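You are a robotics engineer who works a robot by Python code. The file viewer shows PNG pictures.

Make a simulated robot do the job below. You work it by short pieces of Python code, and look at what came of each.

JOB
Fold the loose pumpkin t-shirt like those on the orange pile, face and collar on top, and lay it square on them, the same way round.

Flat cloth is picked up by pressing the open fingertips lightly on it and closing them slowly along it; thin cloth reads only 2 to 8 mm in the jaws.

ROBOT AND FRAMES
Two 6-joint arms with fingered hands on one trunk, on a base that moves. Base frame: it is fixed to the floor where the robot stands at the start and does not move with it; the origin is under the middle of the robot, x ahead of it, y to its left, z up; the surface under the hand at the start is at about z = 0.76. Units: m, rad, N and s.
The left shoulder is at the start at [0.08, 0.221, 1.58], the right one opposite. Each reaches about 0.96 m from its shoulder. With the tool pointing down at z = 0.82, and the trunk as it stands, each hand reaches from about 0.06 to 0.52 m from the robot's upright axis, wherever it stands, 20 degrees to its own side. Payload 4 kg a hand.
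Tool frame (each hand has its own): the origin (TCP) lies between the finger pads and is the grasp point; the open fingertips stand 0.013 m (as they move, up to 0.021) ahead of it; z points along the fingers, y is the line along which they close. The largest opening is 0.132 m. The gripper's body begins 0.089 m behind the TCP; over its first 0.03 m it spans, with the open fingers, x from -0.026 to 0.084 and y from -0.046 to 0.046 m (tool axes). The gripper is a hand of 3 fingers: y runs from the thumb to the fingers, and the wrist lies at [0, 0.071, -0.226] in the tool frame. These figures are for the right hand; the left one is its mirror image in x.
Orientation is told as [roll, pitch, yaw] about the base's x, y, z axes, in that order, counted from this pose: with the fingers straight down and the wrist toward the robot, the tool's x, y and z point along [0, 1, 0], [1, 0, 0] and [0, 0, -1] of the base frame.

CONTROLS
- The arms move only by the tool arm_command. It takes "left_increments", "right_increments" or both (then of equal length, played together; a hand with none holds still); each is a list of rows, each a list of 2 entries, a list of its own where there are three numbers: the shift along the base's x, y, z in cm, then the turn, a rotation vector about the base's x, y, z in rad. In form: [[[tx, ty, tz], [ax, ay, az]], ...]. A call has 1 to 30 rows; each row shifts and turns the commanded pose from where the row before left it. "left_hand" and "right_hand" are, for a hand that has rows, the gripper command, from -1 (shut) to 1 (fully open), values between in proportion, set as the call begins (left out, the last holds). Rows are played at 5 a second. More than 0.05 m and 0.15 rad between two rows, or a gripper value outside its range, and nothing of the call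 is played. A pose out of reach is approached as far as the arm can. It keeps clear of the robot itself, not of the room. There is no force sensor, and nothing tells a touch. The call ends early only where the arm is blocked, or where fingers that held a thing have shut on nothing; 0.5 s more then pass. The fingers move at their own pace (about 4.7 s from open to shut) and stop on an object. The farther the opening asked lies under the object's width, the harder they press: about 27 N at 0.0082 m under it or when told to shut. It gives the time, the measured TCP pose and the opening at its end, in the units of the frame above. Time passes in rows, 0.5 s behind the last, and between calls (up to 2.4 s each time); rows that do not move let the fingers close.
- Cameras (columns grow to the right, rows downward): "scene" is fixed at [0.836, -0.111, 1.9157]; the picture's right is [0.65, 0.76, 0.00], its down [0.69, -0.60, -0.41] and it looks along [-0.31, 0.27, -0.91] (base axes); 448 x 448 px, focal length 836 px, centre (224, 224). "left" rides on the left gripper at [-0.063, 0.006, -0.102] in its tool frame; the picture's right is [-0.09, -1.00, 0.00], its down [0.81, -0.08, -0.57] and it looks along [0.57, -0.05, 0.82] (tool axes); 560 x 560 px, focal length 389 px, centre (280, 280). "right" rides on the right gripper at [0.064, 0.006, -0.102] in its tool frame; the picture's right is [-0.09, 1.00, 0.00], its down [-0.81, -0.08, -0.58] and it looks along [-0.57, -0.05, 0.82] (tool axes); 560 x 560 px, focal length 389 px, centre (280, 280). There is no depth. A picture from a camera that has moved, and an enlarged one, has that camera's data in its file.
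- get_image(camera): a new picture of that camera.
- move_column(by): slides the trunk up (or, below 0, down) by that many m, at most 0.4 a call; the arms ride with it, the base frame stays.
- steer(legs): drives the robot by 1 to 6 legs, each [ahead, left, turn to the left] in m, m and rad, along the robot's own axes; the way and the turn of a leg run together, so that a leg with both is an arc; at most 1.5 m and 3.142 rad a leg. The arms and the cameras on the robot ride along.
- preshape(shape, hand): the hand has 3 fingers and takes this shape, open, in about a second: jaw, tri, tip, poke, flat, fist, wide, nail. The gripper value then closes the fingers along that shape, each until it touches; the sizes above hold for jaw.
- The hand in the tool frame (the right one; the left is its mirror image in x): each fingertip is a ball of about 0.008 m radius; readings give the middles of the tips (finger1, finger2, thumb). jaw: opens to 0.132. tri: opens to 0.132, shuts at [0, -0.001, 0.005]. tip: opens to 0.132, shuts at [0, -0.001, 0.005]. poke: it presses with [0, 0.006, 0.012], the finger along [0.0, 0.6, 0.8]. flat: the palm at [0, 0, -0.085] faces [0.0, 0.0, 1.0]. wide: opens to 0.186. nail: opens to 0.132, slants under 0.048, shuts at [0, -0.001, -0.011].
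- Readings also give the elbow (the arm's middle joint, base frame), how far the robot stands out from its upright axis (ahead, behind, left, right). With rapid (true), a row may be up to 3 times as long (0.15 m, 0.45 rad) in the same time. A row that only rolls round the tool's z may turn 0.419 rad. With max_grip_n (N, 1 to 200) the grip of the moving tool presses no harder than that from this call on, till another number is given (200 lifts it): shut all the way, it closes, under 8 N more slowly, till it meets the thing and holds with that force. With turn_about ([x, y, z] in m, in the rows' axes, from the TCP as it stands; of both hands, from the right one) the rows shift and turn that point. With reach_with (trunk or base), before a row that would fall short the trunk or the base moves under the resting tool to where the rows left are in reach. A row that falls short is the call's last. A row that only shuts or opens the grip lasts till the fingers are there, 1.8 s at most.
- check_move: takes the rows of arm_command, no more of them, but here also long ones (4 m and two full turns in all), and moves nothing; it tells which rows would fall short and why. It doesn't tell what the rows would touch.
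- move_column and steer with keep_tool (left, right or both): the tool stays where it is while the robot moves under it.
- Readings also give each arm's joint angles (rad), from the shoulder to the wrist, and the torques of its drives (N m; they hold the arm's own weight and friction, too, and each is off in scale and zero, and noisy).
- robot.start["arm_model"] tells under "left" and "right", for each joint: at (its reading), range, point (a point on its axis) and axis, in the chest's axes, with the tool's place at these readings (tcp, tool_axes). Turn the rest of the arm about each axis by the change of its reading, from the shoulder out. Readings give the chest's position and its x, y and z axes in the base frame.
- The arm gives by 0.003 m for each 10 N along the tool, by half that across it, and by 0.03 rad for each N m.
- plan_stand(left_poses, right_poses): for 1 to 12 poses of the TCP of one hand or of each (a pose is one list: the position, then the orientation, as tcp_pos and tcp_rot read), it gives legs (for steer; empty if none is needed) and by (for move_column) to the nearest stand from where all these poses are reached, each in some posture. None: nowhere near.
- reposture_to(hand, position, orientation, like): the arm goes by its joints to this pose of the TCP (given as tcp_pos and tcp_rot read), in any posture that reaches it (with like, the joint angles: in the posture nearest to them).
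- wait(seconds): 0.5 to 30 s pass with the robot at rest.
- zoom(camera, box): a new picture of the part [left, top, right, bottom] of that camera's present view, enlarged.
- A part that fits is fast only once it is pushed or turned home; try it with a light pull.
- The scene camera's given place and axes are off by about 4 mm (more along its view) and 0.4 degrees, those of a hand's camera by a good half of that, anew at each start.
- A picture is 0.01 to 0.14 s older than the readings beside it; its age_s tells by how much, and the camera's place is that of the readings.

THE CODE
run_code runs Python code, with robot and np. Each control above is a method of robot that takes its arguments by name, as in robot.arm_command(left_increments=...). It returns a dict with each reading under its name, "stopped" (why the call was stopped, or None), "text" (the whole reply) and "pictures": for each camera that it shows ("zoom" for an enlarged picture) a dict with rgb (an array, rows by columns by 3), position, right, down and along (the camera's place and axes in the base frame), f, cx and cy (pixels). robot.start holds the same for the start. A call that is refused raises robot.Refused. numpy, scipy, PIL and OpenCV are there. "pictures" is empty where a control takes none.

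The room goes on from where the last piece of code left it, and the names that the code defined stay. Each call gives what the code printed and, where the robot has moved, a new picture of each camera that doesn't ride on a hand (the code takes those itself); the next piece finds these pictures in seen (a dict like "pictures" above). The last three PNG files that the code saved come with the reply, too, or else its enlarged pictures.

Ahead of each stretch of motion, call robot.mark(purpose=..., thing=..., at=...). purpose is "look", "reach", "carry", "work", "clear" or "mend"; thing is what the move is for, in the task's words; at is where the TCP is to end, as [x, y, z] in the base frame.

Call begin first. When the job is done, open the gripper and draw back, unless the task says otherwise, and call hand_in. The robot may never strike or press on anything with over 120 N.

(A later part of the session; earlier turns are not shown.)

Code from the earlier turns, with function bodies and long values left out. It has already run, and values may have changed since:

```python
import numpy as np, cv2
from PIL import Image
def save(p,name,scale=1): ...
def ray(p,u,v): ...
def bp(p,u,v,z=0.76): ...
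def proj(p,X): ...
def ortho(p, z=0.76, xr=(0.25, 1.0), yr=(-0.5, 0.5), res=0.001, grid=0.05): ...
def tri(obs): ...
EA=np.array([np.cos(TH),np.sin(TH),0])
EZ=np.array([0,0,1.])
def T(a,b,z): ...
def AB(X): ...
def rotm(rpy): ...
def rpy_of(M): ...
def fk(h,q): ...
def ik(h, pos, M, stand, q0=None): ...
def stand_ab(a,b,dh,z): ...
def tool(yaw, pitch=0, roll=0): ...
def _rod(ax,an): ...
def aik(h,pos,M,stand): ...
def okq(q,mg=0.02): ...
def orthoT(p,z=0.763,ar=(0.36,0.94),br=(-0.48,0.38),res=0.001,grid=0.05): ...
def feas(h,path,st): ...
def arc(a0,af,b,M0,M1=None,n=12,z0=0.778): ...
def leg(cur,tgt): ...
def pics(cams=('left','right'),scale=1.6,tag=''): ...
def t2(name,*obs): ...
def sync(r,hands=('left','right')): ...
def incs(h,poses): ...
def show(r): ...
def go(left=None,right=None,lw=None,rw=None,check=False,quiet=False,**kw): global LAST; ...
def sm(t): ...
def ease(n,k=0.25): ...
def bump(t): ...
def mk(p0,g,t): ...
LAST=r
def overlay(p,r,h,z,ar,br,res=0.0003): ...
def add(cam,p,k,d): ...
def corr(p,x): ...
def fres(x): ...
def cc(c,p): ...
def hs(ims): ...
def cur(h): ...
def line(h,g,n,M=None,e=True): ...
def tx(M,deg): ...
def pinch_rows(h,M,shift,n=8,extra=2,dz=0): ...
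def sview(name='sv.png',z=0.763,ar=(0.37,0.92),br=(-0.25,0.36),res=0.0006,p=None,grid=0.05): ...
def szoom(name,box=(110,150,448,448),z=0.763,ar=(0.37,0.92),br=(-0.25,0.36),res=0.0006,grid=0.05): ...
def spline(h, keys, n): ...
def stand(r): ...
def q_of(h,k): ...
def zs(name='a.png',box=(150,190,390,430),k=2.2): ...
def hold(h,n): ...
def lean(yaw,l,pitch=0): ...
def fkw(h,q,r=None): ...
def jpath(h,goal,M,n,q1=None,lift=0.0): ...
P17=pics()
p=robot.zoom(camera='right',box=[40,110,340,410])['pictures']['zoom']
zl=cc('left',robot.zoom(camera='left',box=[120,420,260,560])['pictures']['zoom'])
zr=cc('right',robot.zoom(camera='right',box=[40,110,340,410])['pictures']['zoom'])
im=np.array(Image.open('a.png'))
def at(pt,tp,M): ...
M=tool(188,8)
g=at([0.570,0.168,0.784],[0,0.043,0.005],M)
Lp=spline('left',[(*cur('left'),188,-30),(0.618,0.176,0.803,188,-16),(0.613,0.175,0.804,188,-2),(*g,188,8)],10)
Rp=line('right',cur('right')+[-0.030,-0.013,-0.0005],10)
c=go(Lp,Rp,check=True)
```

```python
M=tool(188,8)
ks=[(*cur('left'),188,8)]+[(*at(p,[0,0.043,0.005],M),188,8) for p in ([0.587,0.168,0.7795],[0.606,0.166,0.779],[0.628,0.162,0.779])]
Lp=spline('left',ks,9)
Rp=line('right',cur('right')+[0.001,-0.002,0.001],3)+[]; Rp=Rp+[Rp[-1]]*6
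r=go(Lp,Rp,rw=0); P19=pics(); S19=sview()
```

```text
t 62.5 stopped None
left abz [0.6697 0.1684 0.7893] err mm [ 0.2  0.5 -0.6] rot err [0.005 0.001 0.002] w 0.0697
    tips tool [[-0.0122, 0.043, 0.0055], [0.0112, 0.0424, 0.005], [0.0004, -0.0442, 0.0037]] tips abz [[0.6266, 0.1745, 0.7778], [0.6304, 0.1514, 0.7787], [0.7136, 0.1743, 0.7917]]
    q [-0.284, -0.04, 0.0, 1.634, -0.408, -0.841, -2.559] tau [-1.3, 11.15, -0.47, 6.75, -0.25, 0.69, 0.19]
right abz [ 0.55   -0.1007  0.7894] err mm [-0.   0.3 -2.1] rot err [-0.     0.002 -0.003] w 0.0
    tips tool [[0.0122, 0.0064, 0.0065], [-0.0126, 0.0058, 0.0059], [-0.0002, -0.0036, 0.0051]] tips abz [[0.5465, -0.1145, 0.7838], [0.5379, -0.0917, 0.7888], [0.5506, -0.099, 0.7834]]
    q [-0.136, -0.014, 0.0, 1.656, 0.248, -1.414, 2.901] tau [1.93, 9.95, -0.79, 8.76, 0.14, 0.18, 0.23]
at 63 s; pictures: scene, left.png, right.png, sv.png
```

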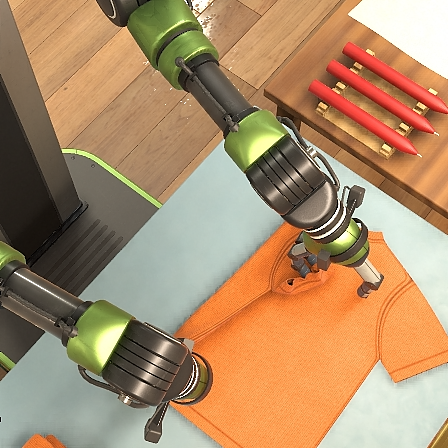

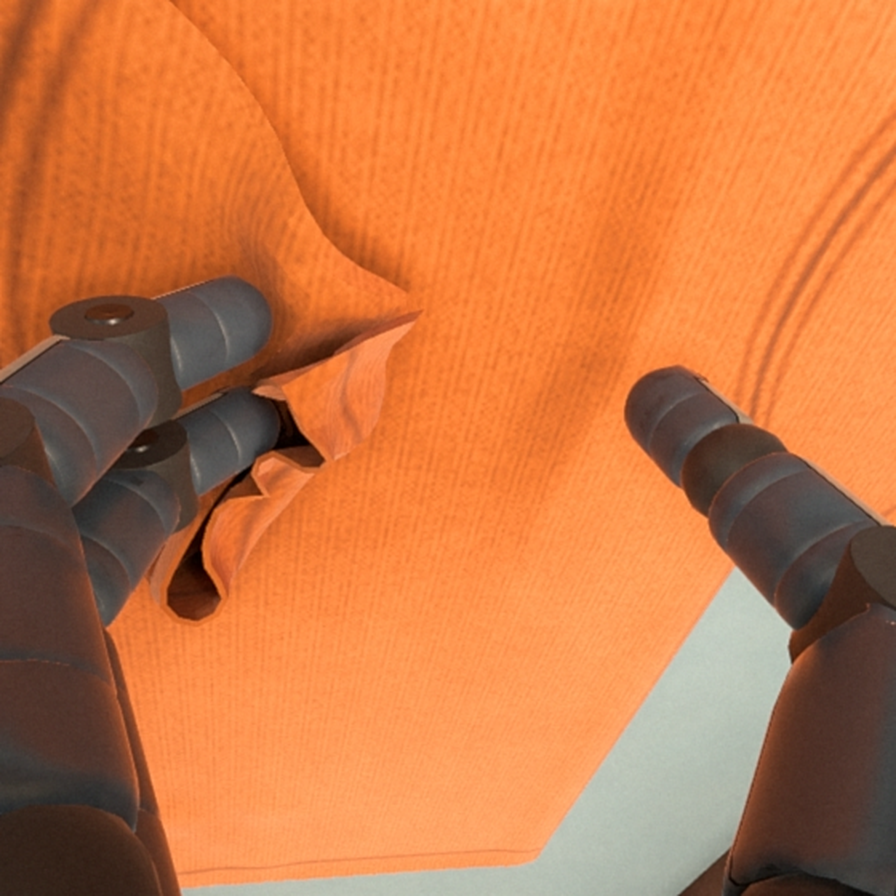

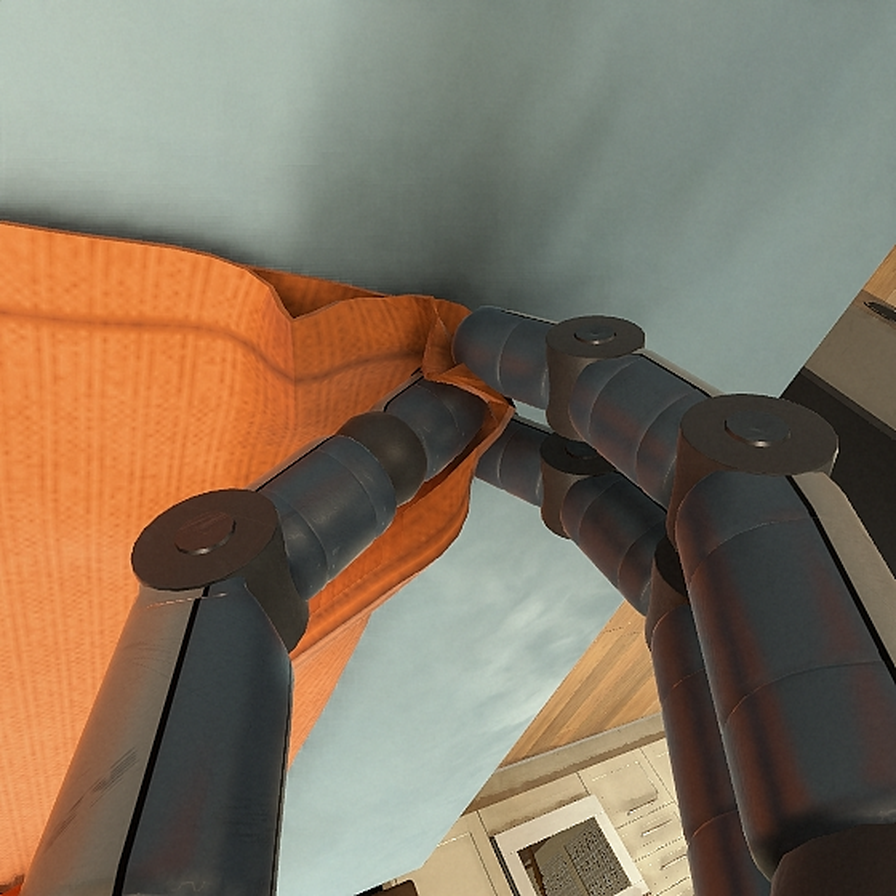

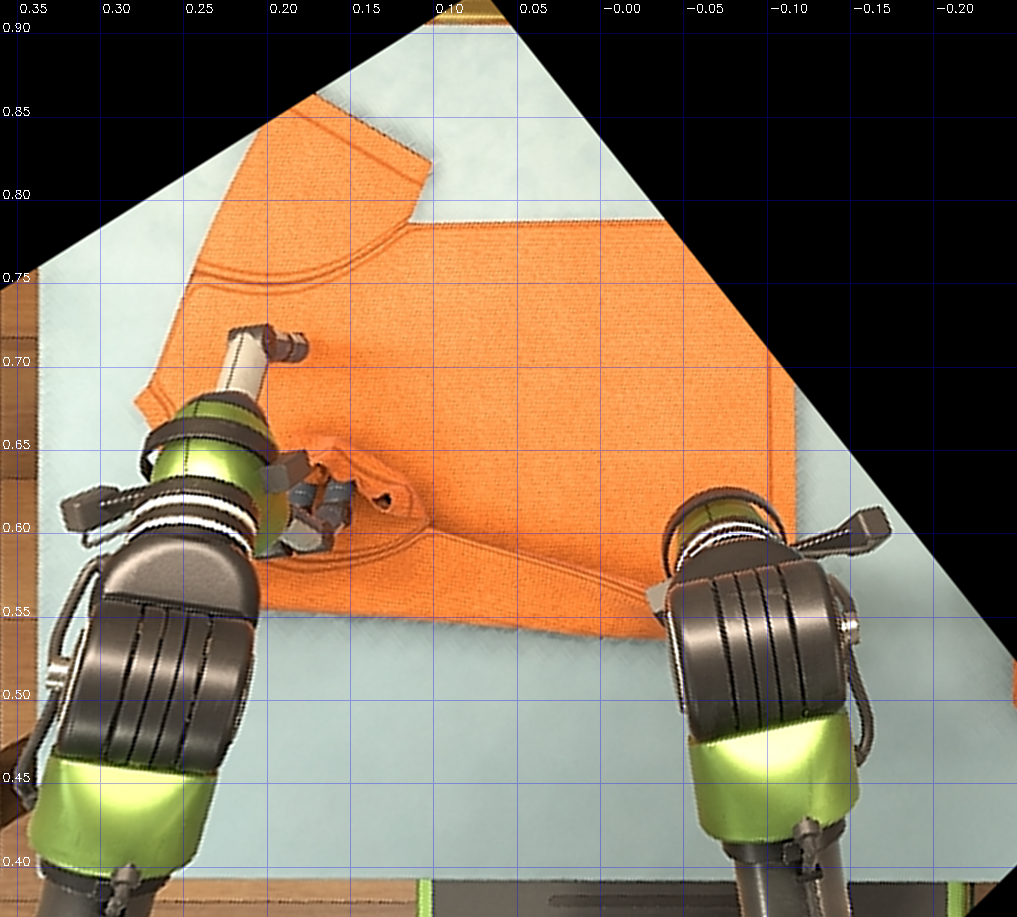

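```python
robot.mark(purpose='work',thing='fold the near side of the t-shirt in',at=T(0.597,-0.10,0.788).tolist())
ks=[(*cur('left'),188,8)]+[(*at(p,[0,0.043,0.005],M),188,8) for p in ([0.65,0.158,0.778],[0.675,0.152,0.7775],[0.70,0.146,0.778])]
Lp=spline('left',ks,9)
Rp=spline('right',[(*cur('right'),-155,-26),(0.556,-0.100,0.809,-155,-28),(0.580,-0.100,0.806,-155,-33),(0.597,-0.100,0.790,-155,-36)],9)
r=go(Lp,Rp); P20=pics(); S20=sview()
```

```text
t 64.9 stopped None
left abz [0.742  0.1526 0.7882] err mm [ 0.5  0.6 -0.7] rot err [0.005 0.001 0.002] w 0.0699
    tips tool [[-0.0122, 0.043, 0.0055], [0.0112, 0.0424, 0.005], [0.0004, -0.0442, 0.0037]] tips abz [[0.6989, 0.1587, 0.7767], [0.7027, 0.1356, 0.7776], [0.7859, 0.1584, 0.7906]]
    q [-0.274, 0.161, 0.0, 1.396, -0.412, -0.803, -2.552] tau [-2.23, 16.3, -0.66, 6.42, -0.42, 0.74, 0.32]
right abz [ 0.5968 -0.0997  0.7879] err mm [-0.2  0.3 -2.1] rot err [-0.001 -0.    -0.003] w 0.0
    tips tool [[0.0122, 0.0064, 0.0065], [-0.0122, 0.0043, 0.0058], [-0.0002, -0.0036, 0.0051]] tips abz [[0.5924, -0.1134, 0.783], [0.5861, -0.0904, 0.7885], [0.5964, -0.098, 0.7819]]
    q [-0.113, 0.222, 0.0, 1.333, 0.271, -1.501, 2.901] tau [0.94, 15.53, -0.4, 7.85, 0.28, 0.06, 0.2]
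at 65 s; pictures: scene, left.png, right.png, sv.png
```

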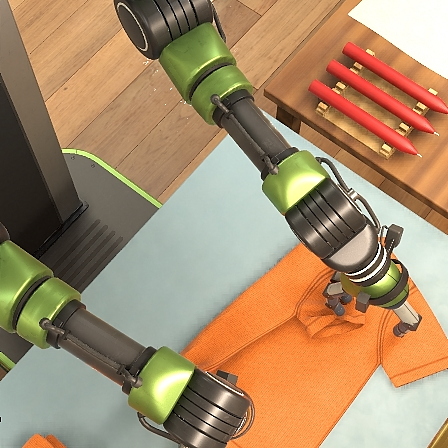

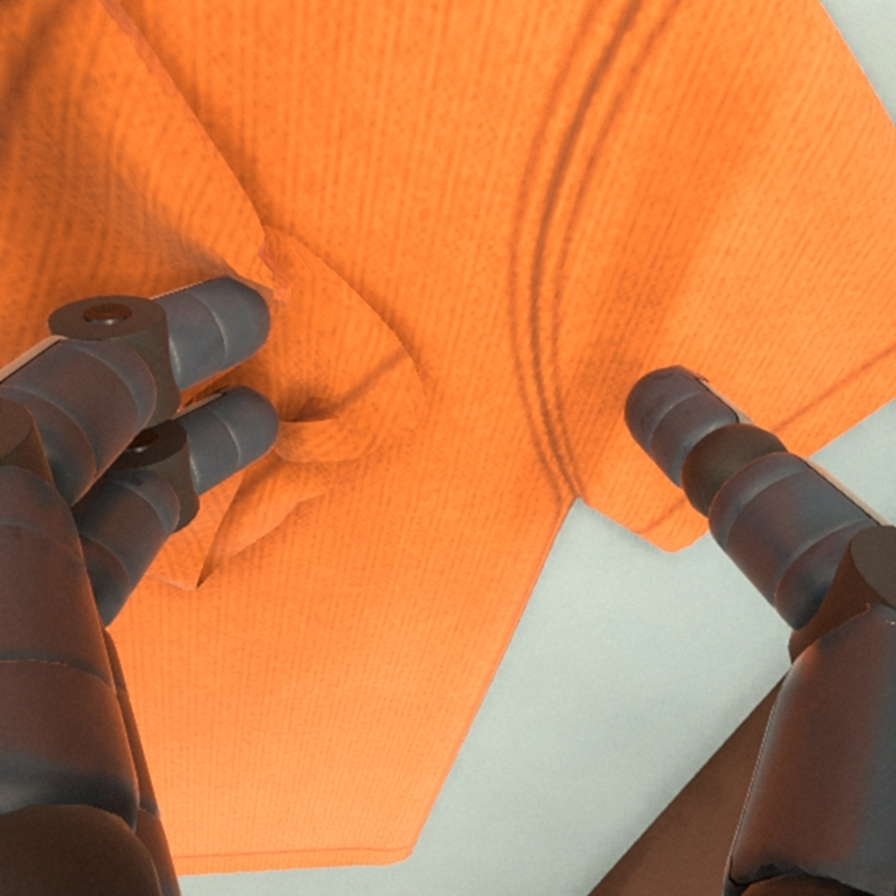

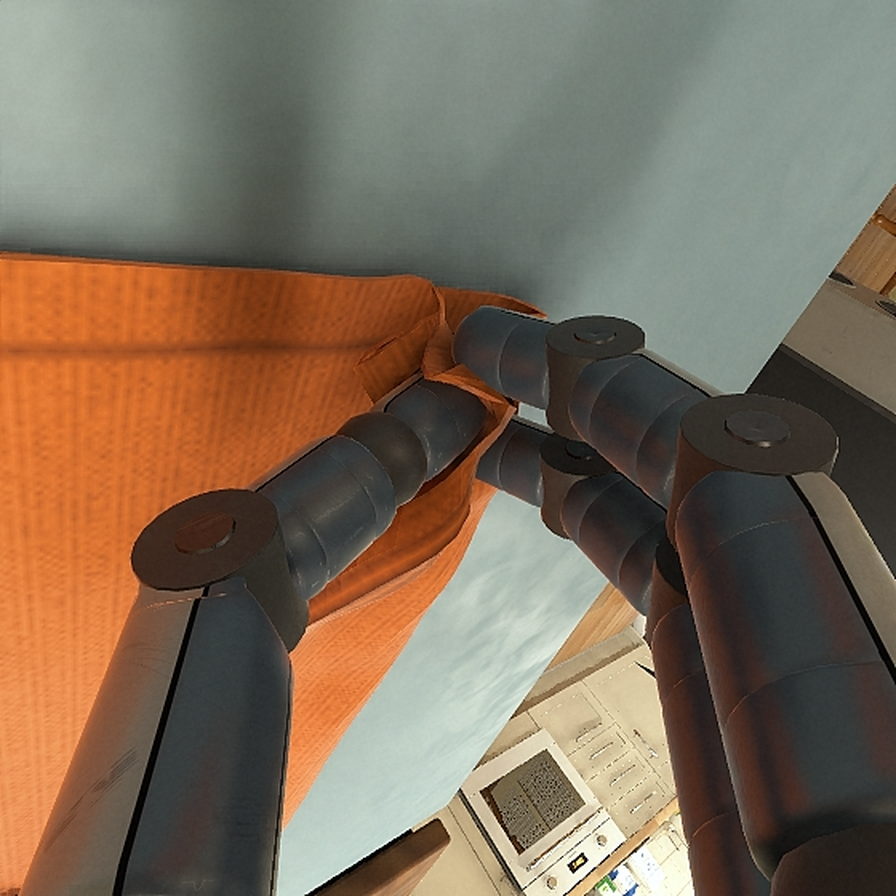

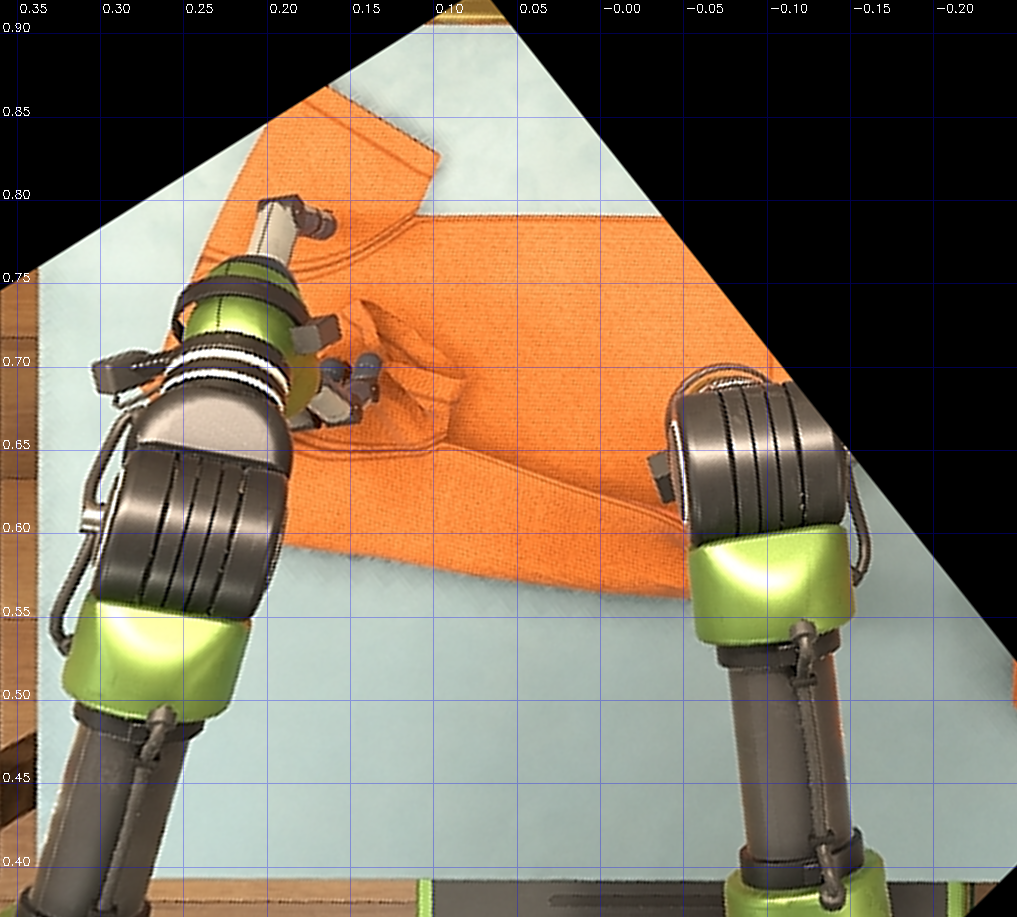

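```python
robot.mark(purpose='mend',thing='shoulder end of the near fold, dragged inward',at=T(0.67,0.21,0.79).tolist())
M=tool(188,12)
ks=[(*cur('left'),188,8)]+[(*at(p,[0,0.043,0.005],M),188,12) for p in ([0.697,0.149,0.796],[0.668,0.18,0.805],[0.636,0.207,0.80])]
Lp=spline('left',ks,8)
r=go(Lp); P21=pics(('left',)); S21=sview()
Image.fromarray(orthoT(cc('left',P21['left']),0.767,(0.52,0.80),(-0.05,0.31),0.0004,0.02)).save('ov.png')
```

```text
t 67.0 stopped None
left abz [0.6771 0.213  0.813 ] err mm [ 0.5  0.1 -0.7] rot err [0.003 0.002 0.002] w 0.0699
    tips tool [[-0.0122, 0.043, 0.0055], [0.0112, 0.0424, 0.005], [0.0004, -0.0442, 0.0037]] tips abz [[0.6349, 0.2191, 0.7985], [0.6386, 0.196, 0.7997], [0.7208, 0.2189, 0.8184]]
    q [-0.166, -0.089, 0.0, 1.731, -0.319, -0.782, -2.702] tau [-1.36, 8.73, -0.38, 6.78, -0.15, 0.74, 0.15]
right abz [ 0.5969 -0.1001  0.7881] err mm [-0.1 -0.1 -1.9] rot err [-0.001 -0.    -0.003] w 0.0
    tips tool [[0.0122, 0.0064, 0.0065], [-0.0122, 0.0043, 0.0058], [-0.0002, -0.0036, 0.0051]] tips abz [[0.5925, -0.1138, 0.7832], [0.5862, -0.0908, 0.7887], [0.5965, -0.0984, 0.7821]]
    q [-0.112, 0.223, 0.0, 1.332, 0.271, -1.501, 2.899] tau [1.34, 16.15, -0.64, 7.24, 0.26, -0.1, 0.25]
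at 67 s; pictures: scene, left.png, sv.png, ov.png
```

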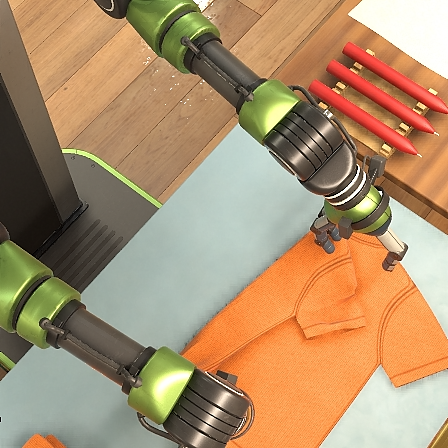

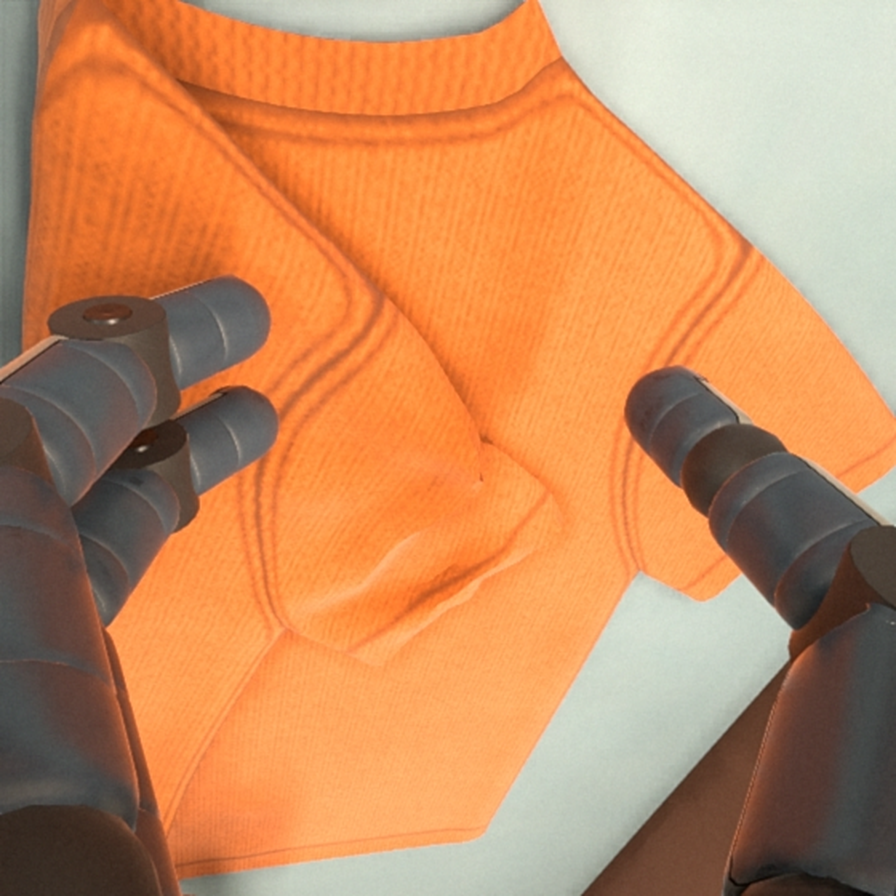

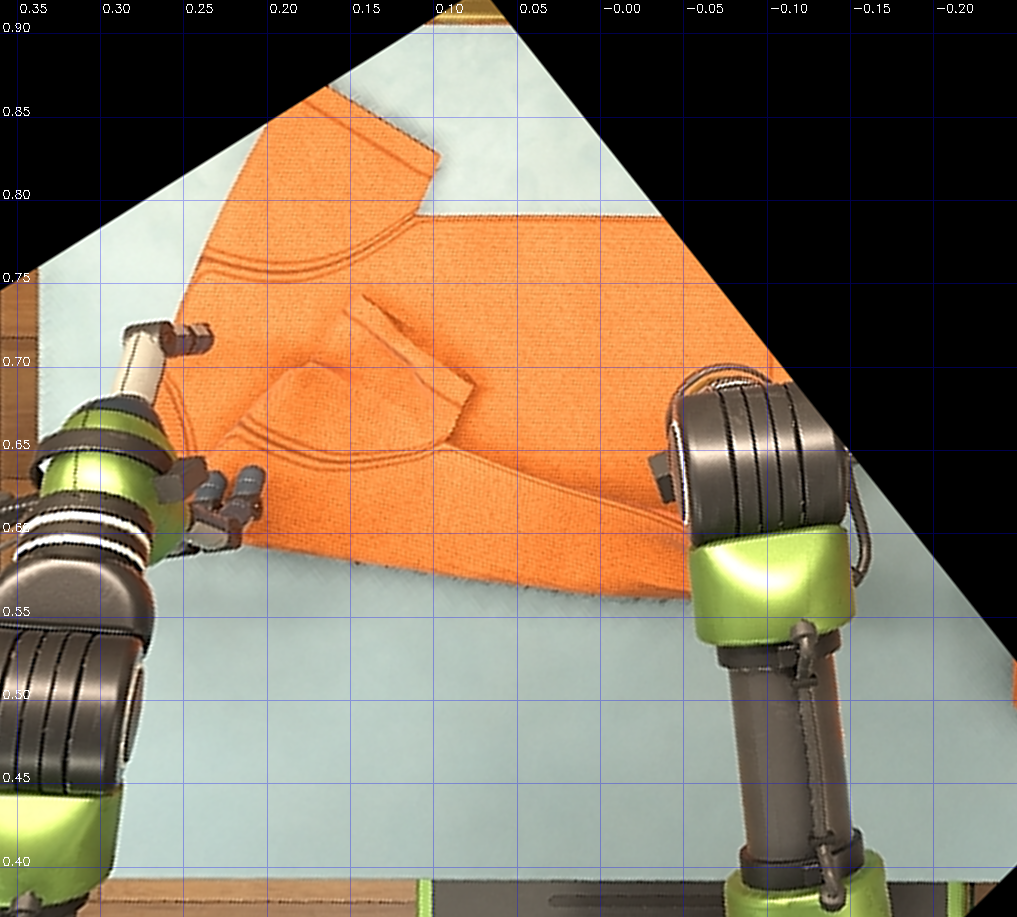

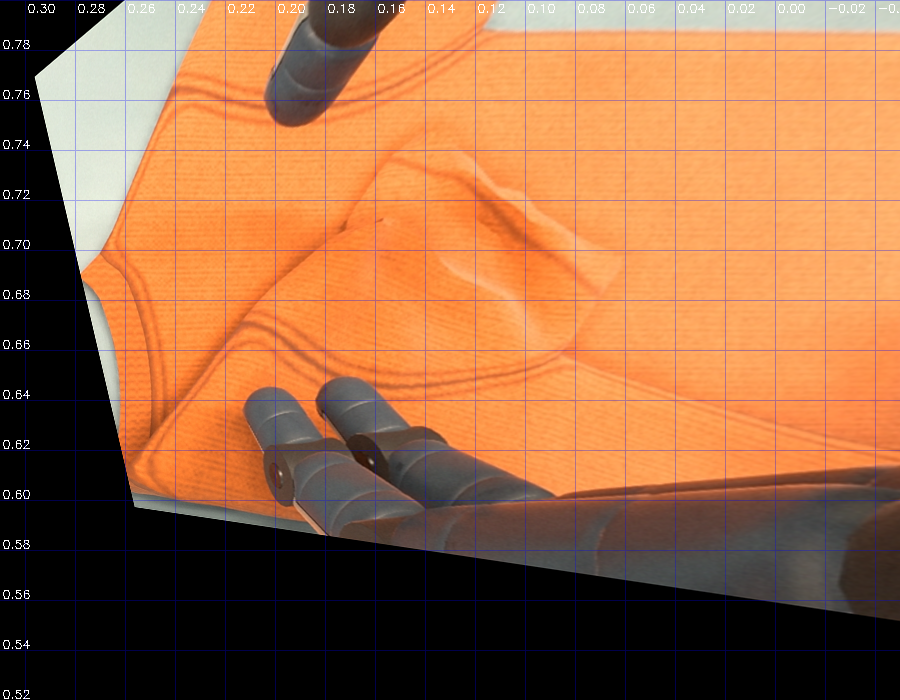

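```python
def fk_(p,M=M,tp=(0,0.043,0.005),yp=(188,12)): return (*at(p,tp,M),*yp)
Lp=line('left',fk_([0.636,0.203,0.7755])[:3],4)
r=go(Lp,quiet=True); Pa=pics(('left',),tag='0')
Lp=line('left',fk_([0.608,0.213,0.7755])[:3],5)
r=go(Lp); P22=pics(('left',)); S22=sview()
```

```text
t 69.8 stopped None
left abz [0.6491 0.2193 0.7886] err mm [ 0.5  0.3 -0.6] rot err [0.005 0.002 0.002] w 0.0697
    tips tool [[-0.0122, 0.043, 0.0055], [0.0112, 0.0424, 0.005], [0.0004, -0.0442, 0.0037]] tips abz [[0.6069, 0.2253, 0.7741], [0.6106, 0.2023, 0.7753], [0.6927, 0.2251, 0.794]]
    q [-0.162, -0.161, 0.0, 1.73, -0.34, -0.712, -2.672] tau [-1.75, 6.44, -0.3, 6.45, -0.2, 0.49, 0.22]
right abz [ 0.5969 -0.1001  0.7881] err mm [-0.1 -0.1 -1.9] rot err [-0.001 -0.    -0.003] w 0.0
    tips tool [[0.0122, 0.0064, 0.0065], [-0.0122, 0.0043, 0.0058], [-0.0002, -0.0036, 0.0051]] tips abz [[0.5925, -0.1138, 0.7832], [0.5862, -0.0908, 0.7887], [0.5965, -0.0984, 0.7821]]
    q [-0.112, 0.223, 0.0, 1.332, 0.271, -1.501, 2.899] tau [0.66, 16.36, -0.22, 7.46, 0.34, -0.02, 0.21]
at 70 s; pictures: scene, left0.png, left.png, sv.png
```

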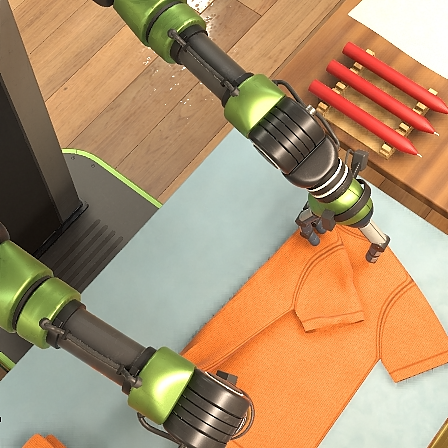

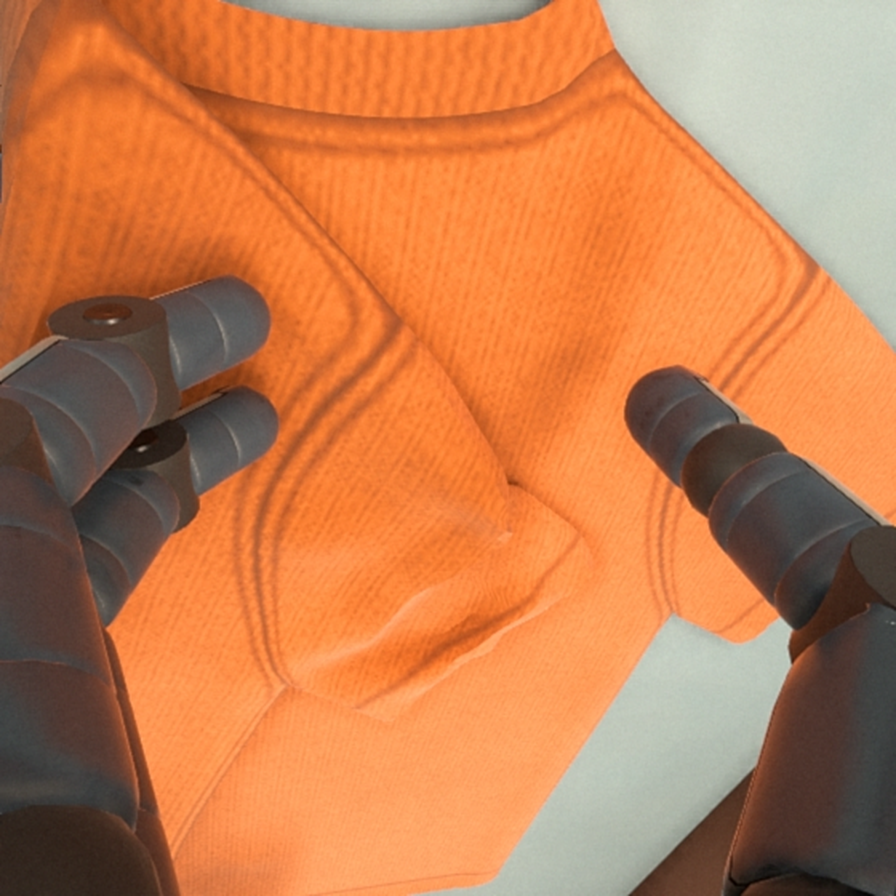

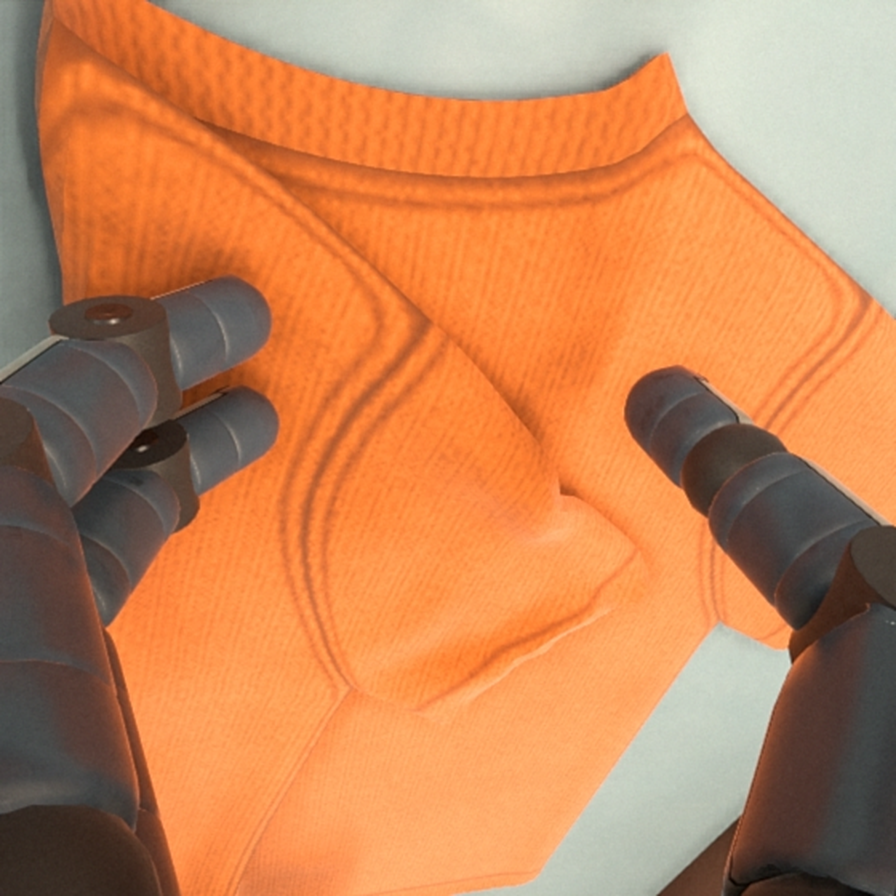

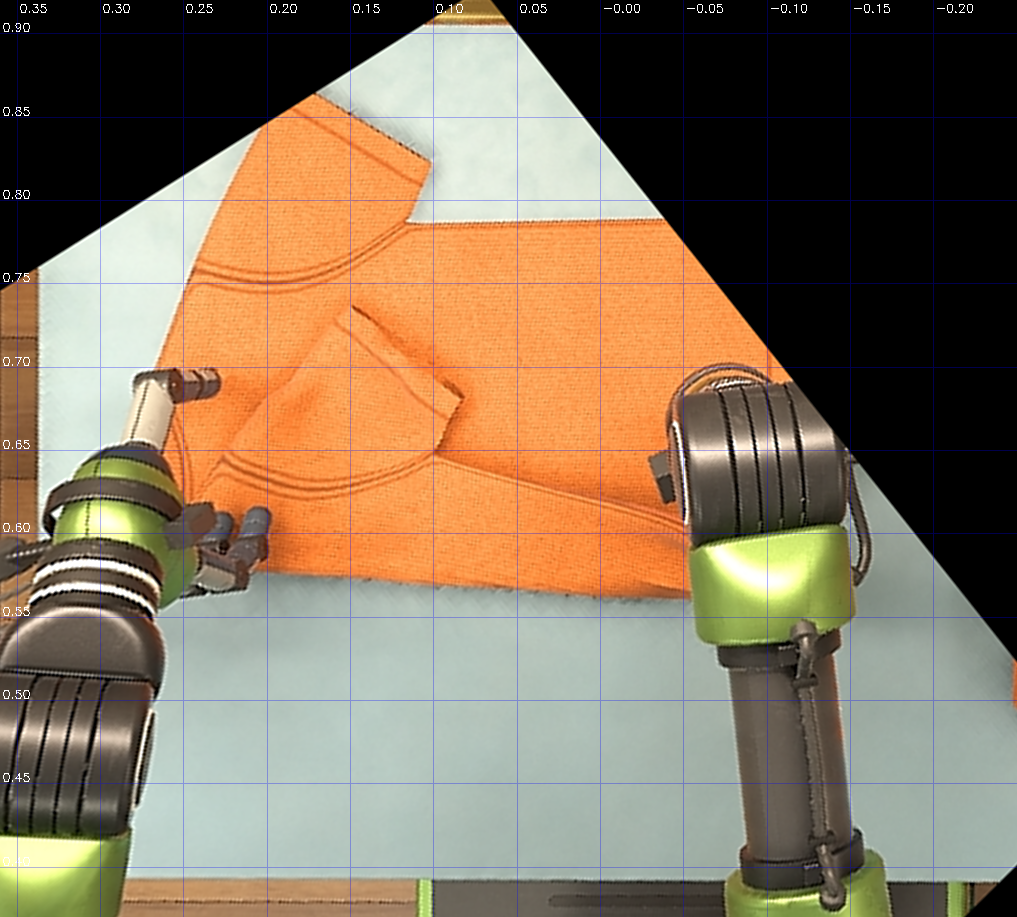

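```python
Lp=line('left',fk_([0.566,0.221,0.776])[:3],7)
r=go(Lp); P23=pics(('left',)); S23=sview()
Image.fromarray(orthoT(cc('left',P23['left']),0.767,(0.50,0.78),(-0.05,0.31),0.0004,0.02)).save('ov.png')
```

```text
t 71.6 stopped None
left abz [0.6071 0.2278 0.7897] err mm [ 0.5  0.8 -0. ] rot err [0.003 0.002 0.002] w 0.0699
    tips tool [[-0.0122, 0.043, 0.0055], [0.0112, 0.0424, 0.005], [0.0004, -0.0442, 0.0037]] tips abz [[0.5649, 0.2338, 0.7752], [0.5686, 0.2107, 0.7764], [0.6508, 0.2336, 0.7951]]
    q [-0.157, -0.272, 0.0, 1.831, -0.339, -0.7, -2.674] tau [-1.34, 3.01, -0.85, 7.01, -0.2, 0.62, 0.11]
right abz [ 0.5968 -0.1     0.7882] err mm [-0.2  0.  -1.8] rot err [-0.001 -0.    -0.003] w 0.0
    tips tool [[0.0122, 0.0064, 0.0065], [-0.0122, 0.0043, 0.0058], [-0.0002, -0.0036, 0.0051]] tips abz [[0.5924, -0.1137, 0.7833], [0.5861, -0.0907, 0.7888], [0.5964, -0.0983, 0.7822]]
    q [-0.112, 0.223, 0.0, 1.33, 0.271, -1.499, 2.899] tau [0.41, 16.05, 0.23, 7.75, 0.21, -0.04, 0.21]
at 72 s; pictures: scene, left.png, sv.png, ov.png
```

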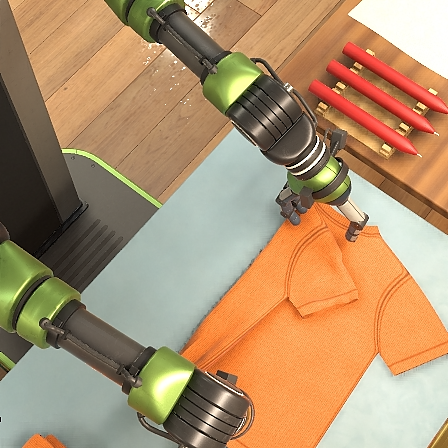

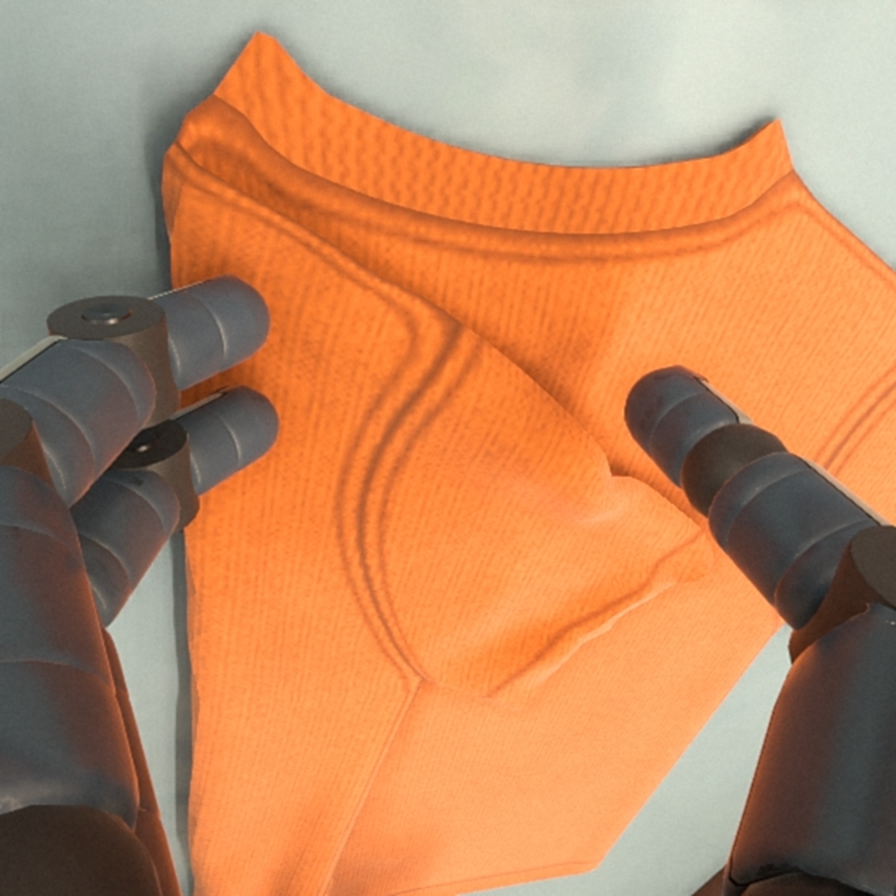

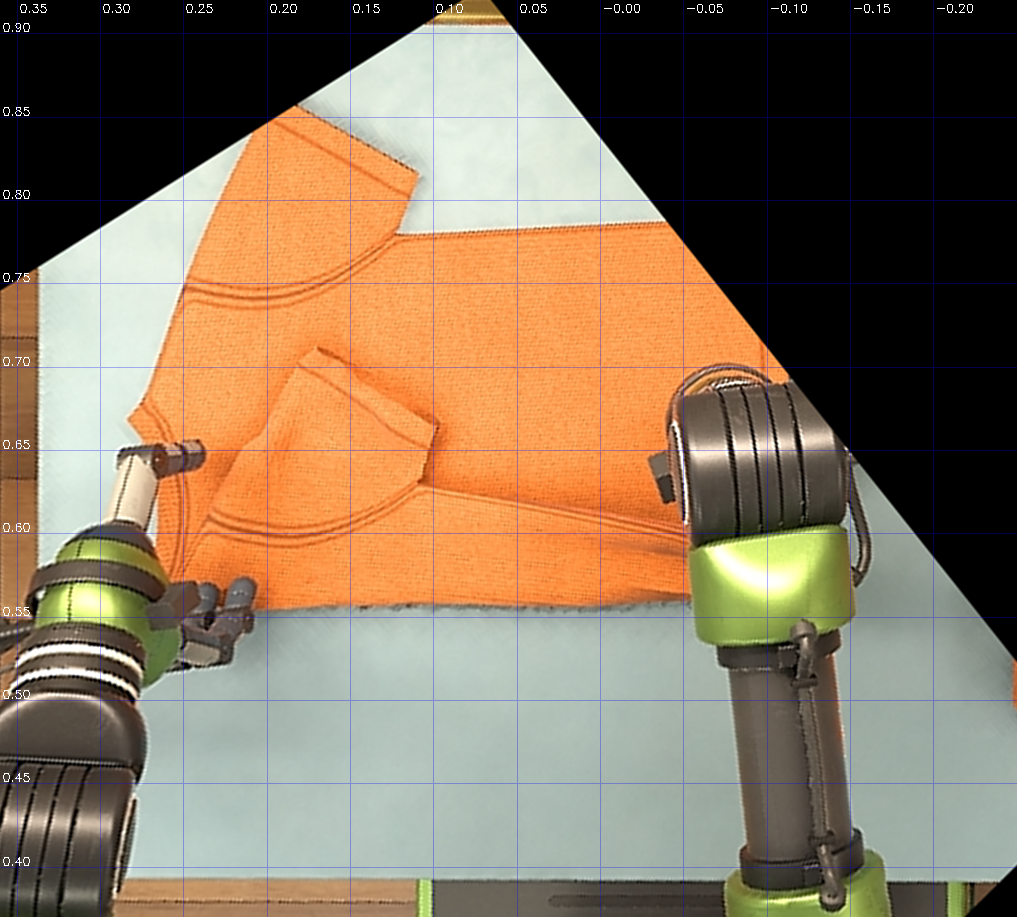

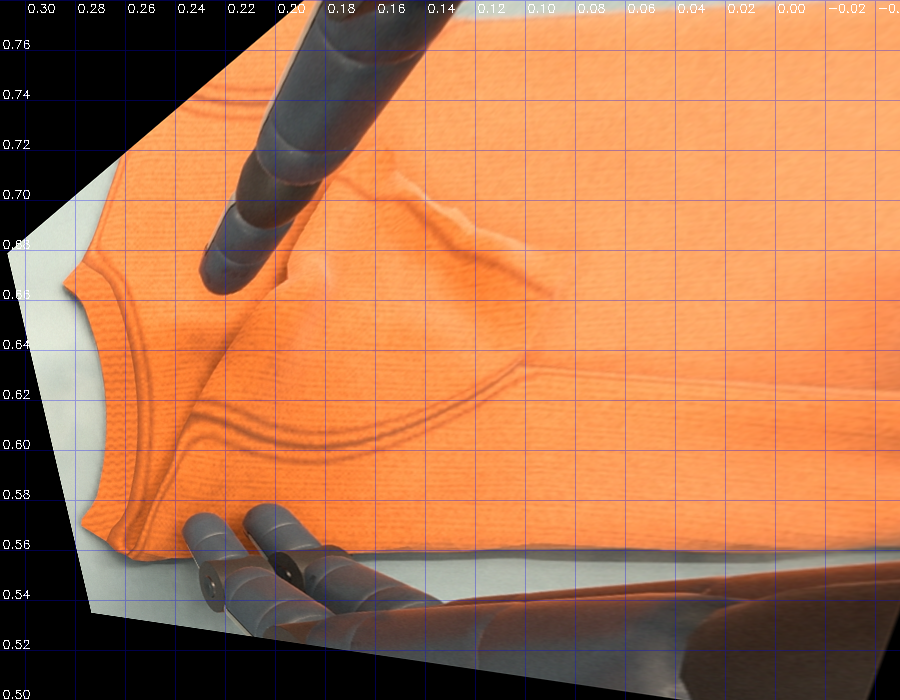

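```python
ks=[(*cur('left'),188,12)]+[fk_(p) for p in ([0.570,0.218,0.792],[0.603,0.20,0.793],[0.614,0.192,0.7755])]
r=go(spline('left',ks,7),quiet=True)
r=go(line('left',fk_([0.562,0.202,0.7765])[:3],8)); P24=pics(('left',)); S24=sview()
Image.fromarray(orthoT(cc('left',P24['left']),0.767,(0.50,0.78),(-0.05,0.31),0.0004,0.02)).save('ov.png')
```

```text
t 75.4 stopped None
left abz [0.6032 0.2085 0.7903] err mm [0.6 0.5 0.1] rot err [0.003 0.002 0.002] w 0.0702
    tips tool [[-0.0122, 0.043, 0.0055], [0.0112, 0.0424, 0.005], [0.0004, -0.0442, 0.0037]] tips abz [[0.561, 0.2145, 0.7758], [0.5647, 0.1914, 0.777], [0.6468, 0.2143, 0.7957]]
    q [-0.227, -0.274, 0.0, 1.833, -0.414, -0.726, -2.574] tau [-0.47, 4.12, -0.61, 7.31, -0.35, 0.64, 0.15]
right abz [ 0.5968 -0.1     0.7882] err mm [-0.2  0.  -1.8] rot err [-0.001 -0.    -0.003] w 0.0
    tips tool [[0.0122, 0.0064, 0.0065], [-0.0122, 0.0043, 0.0058], [-0.0002, -0.0036, 0.0051]] tips abz [[0.5924, -0.1137, 0.7833], [0.5861, -0.0907, 0.7888], [0.5964, -0.0983, 0.7822]]
    q [-0.112, 0.223, 0.0, 1.33, 0.271, -1.499, 2.899] tau [1.32, 15.73, -0.06, 7.81, 0.37, 0.0, 0.22]
at 75 s; pictures: scene, left.png, sv.png, ov.png
```

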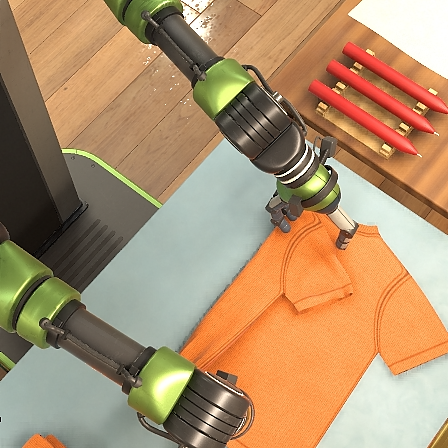

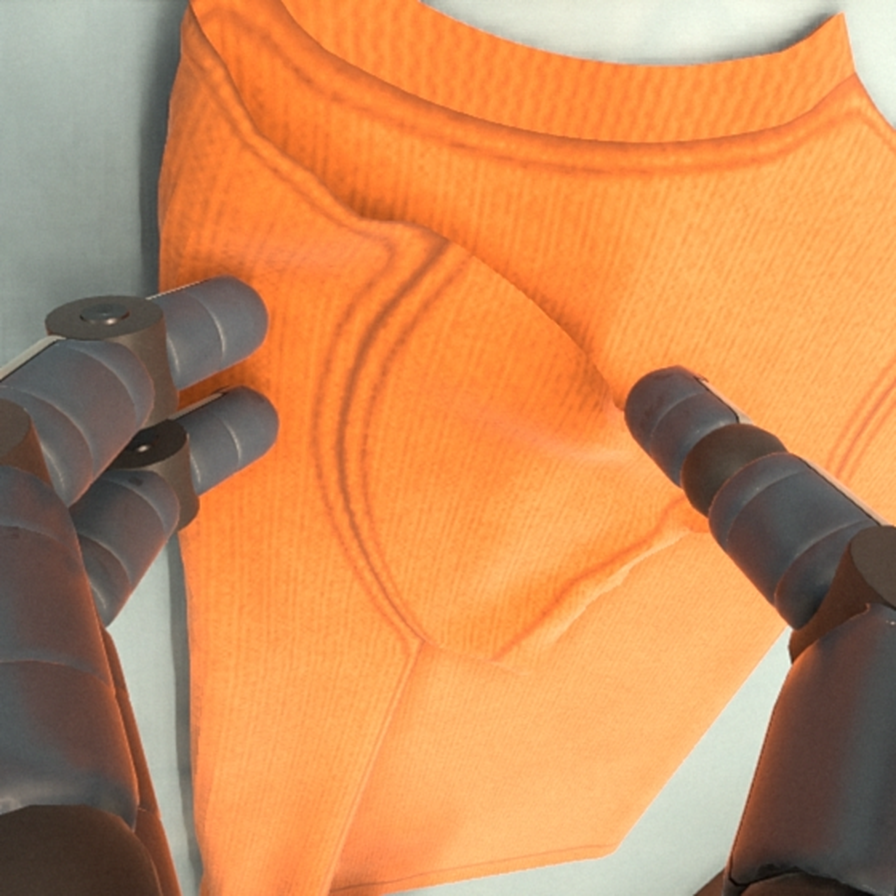

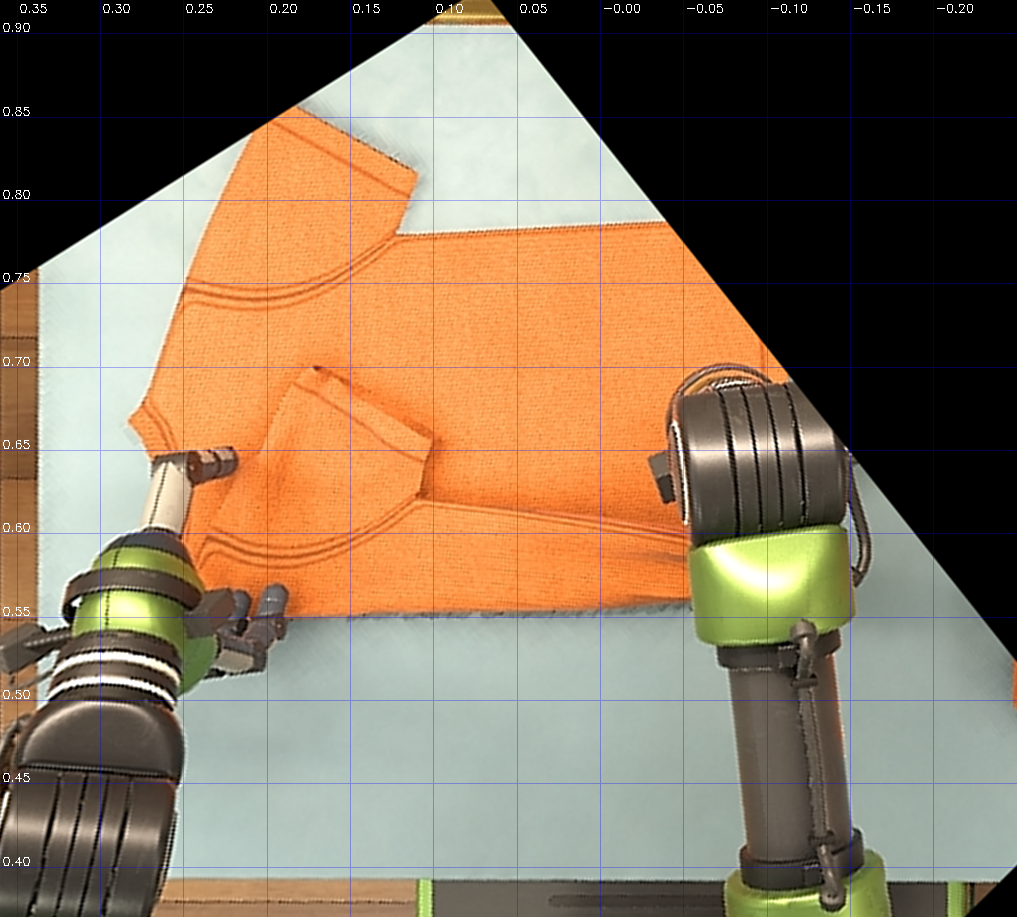

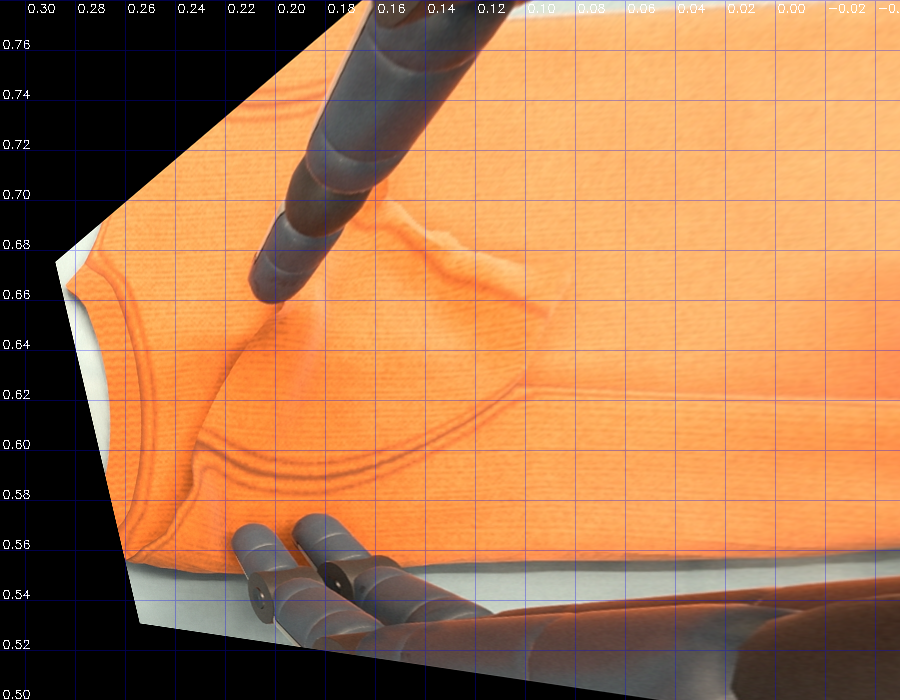

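```python
Lp=line('left',fk_([0.546,0.208,0.776])[:3],4); Lp+=[(Lp[-1][0]+EZ*z,Lp[-1][1]) for z in (0.002,0.008,0.018,0.028,0.034)]
Rp=line('right',cur('right')+[-0.003,0,0.002],4); Rp+=[Rp[-1]]*2+[(Rp[-1][0]+EZ*0.002*i+EA*0.002*i,Rp[-1][1]) for i in (1,2,3)]
r=go(Lp,Rp,rw=0.016); P25=pics(); S25=sview()
```

```text
t 77.8 stopped None
left abz [0.5867 0.2141 0.8233] err mm [ 0.1  0.1 -0.4] rot err [0.003 0.002 0.002] w 0.0702
    tips tool [[-0.0122, 0.043, 0.0055], [0.0112, 0.0424, 0.005], [0.0004, -0.0442, 0.0037]] tips abz [[0.5445, 0.2202, 0.8088], [0.5482, 0.1971, 0.81], [0.6304, 0.2199, 0.8287]]
    q [-0.22, -0.326, 0.0, 1.97, -0.374, -0.803, -2.63] tau [-1.96, 3.51, -0.89, 7.06, -0.46, 0.64, 0.25]
right abz [ 0.6002 -0.0999  0.7962] err mm [ 0.2  0.1 -1.8] rot err [-0.001 -0.    -0.003] w 0.0159
    tips tool [[0.0119, 0.0157, 0.0051], [-0.0119, 0.0164, 0.005], [0.0, -0.0165, 0.0038]] tips abz [[0.5897, -0.1173, 0.7975], [0.5812, -0.096, 0.8038], [0.6101, -0.093, 0.7843]]
    q [-0.112, 0.23, 0.0, 1.344, 0.269, -1.52, 2.904] tau [0.95, 16.44, 0.19, 8.75, 0.38, -0.08, 0.21]
at 78 s; pictures: scene, left.png, right.png, sv.png
```

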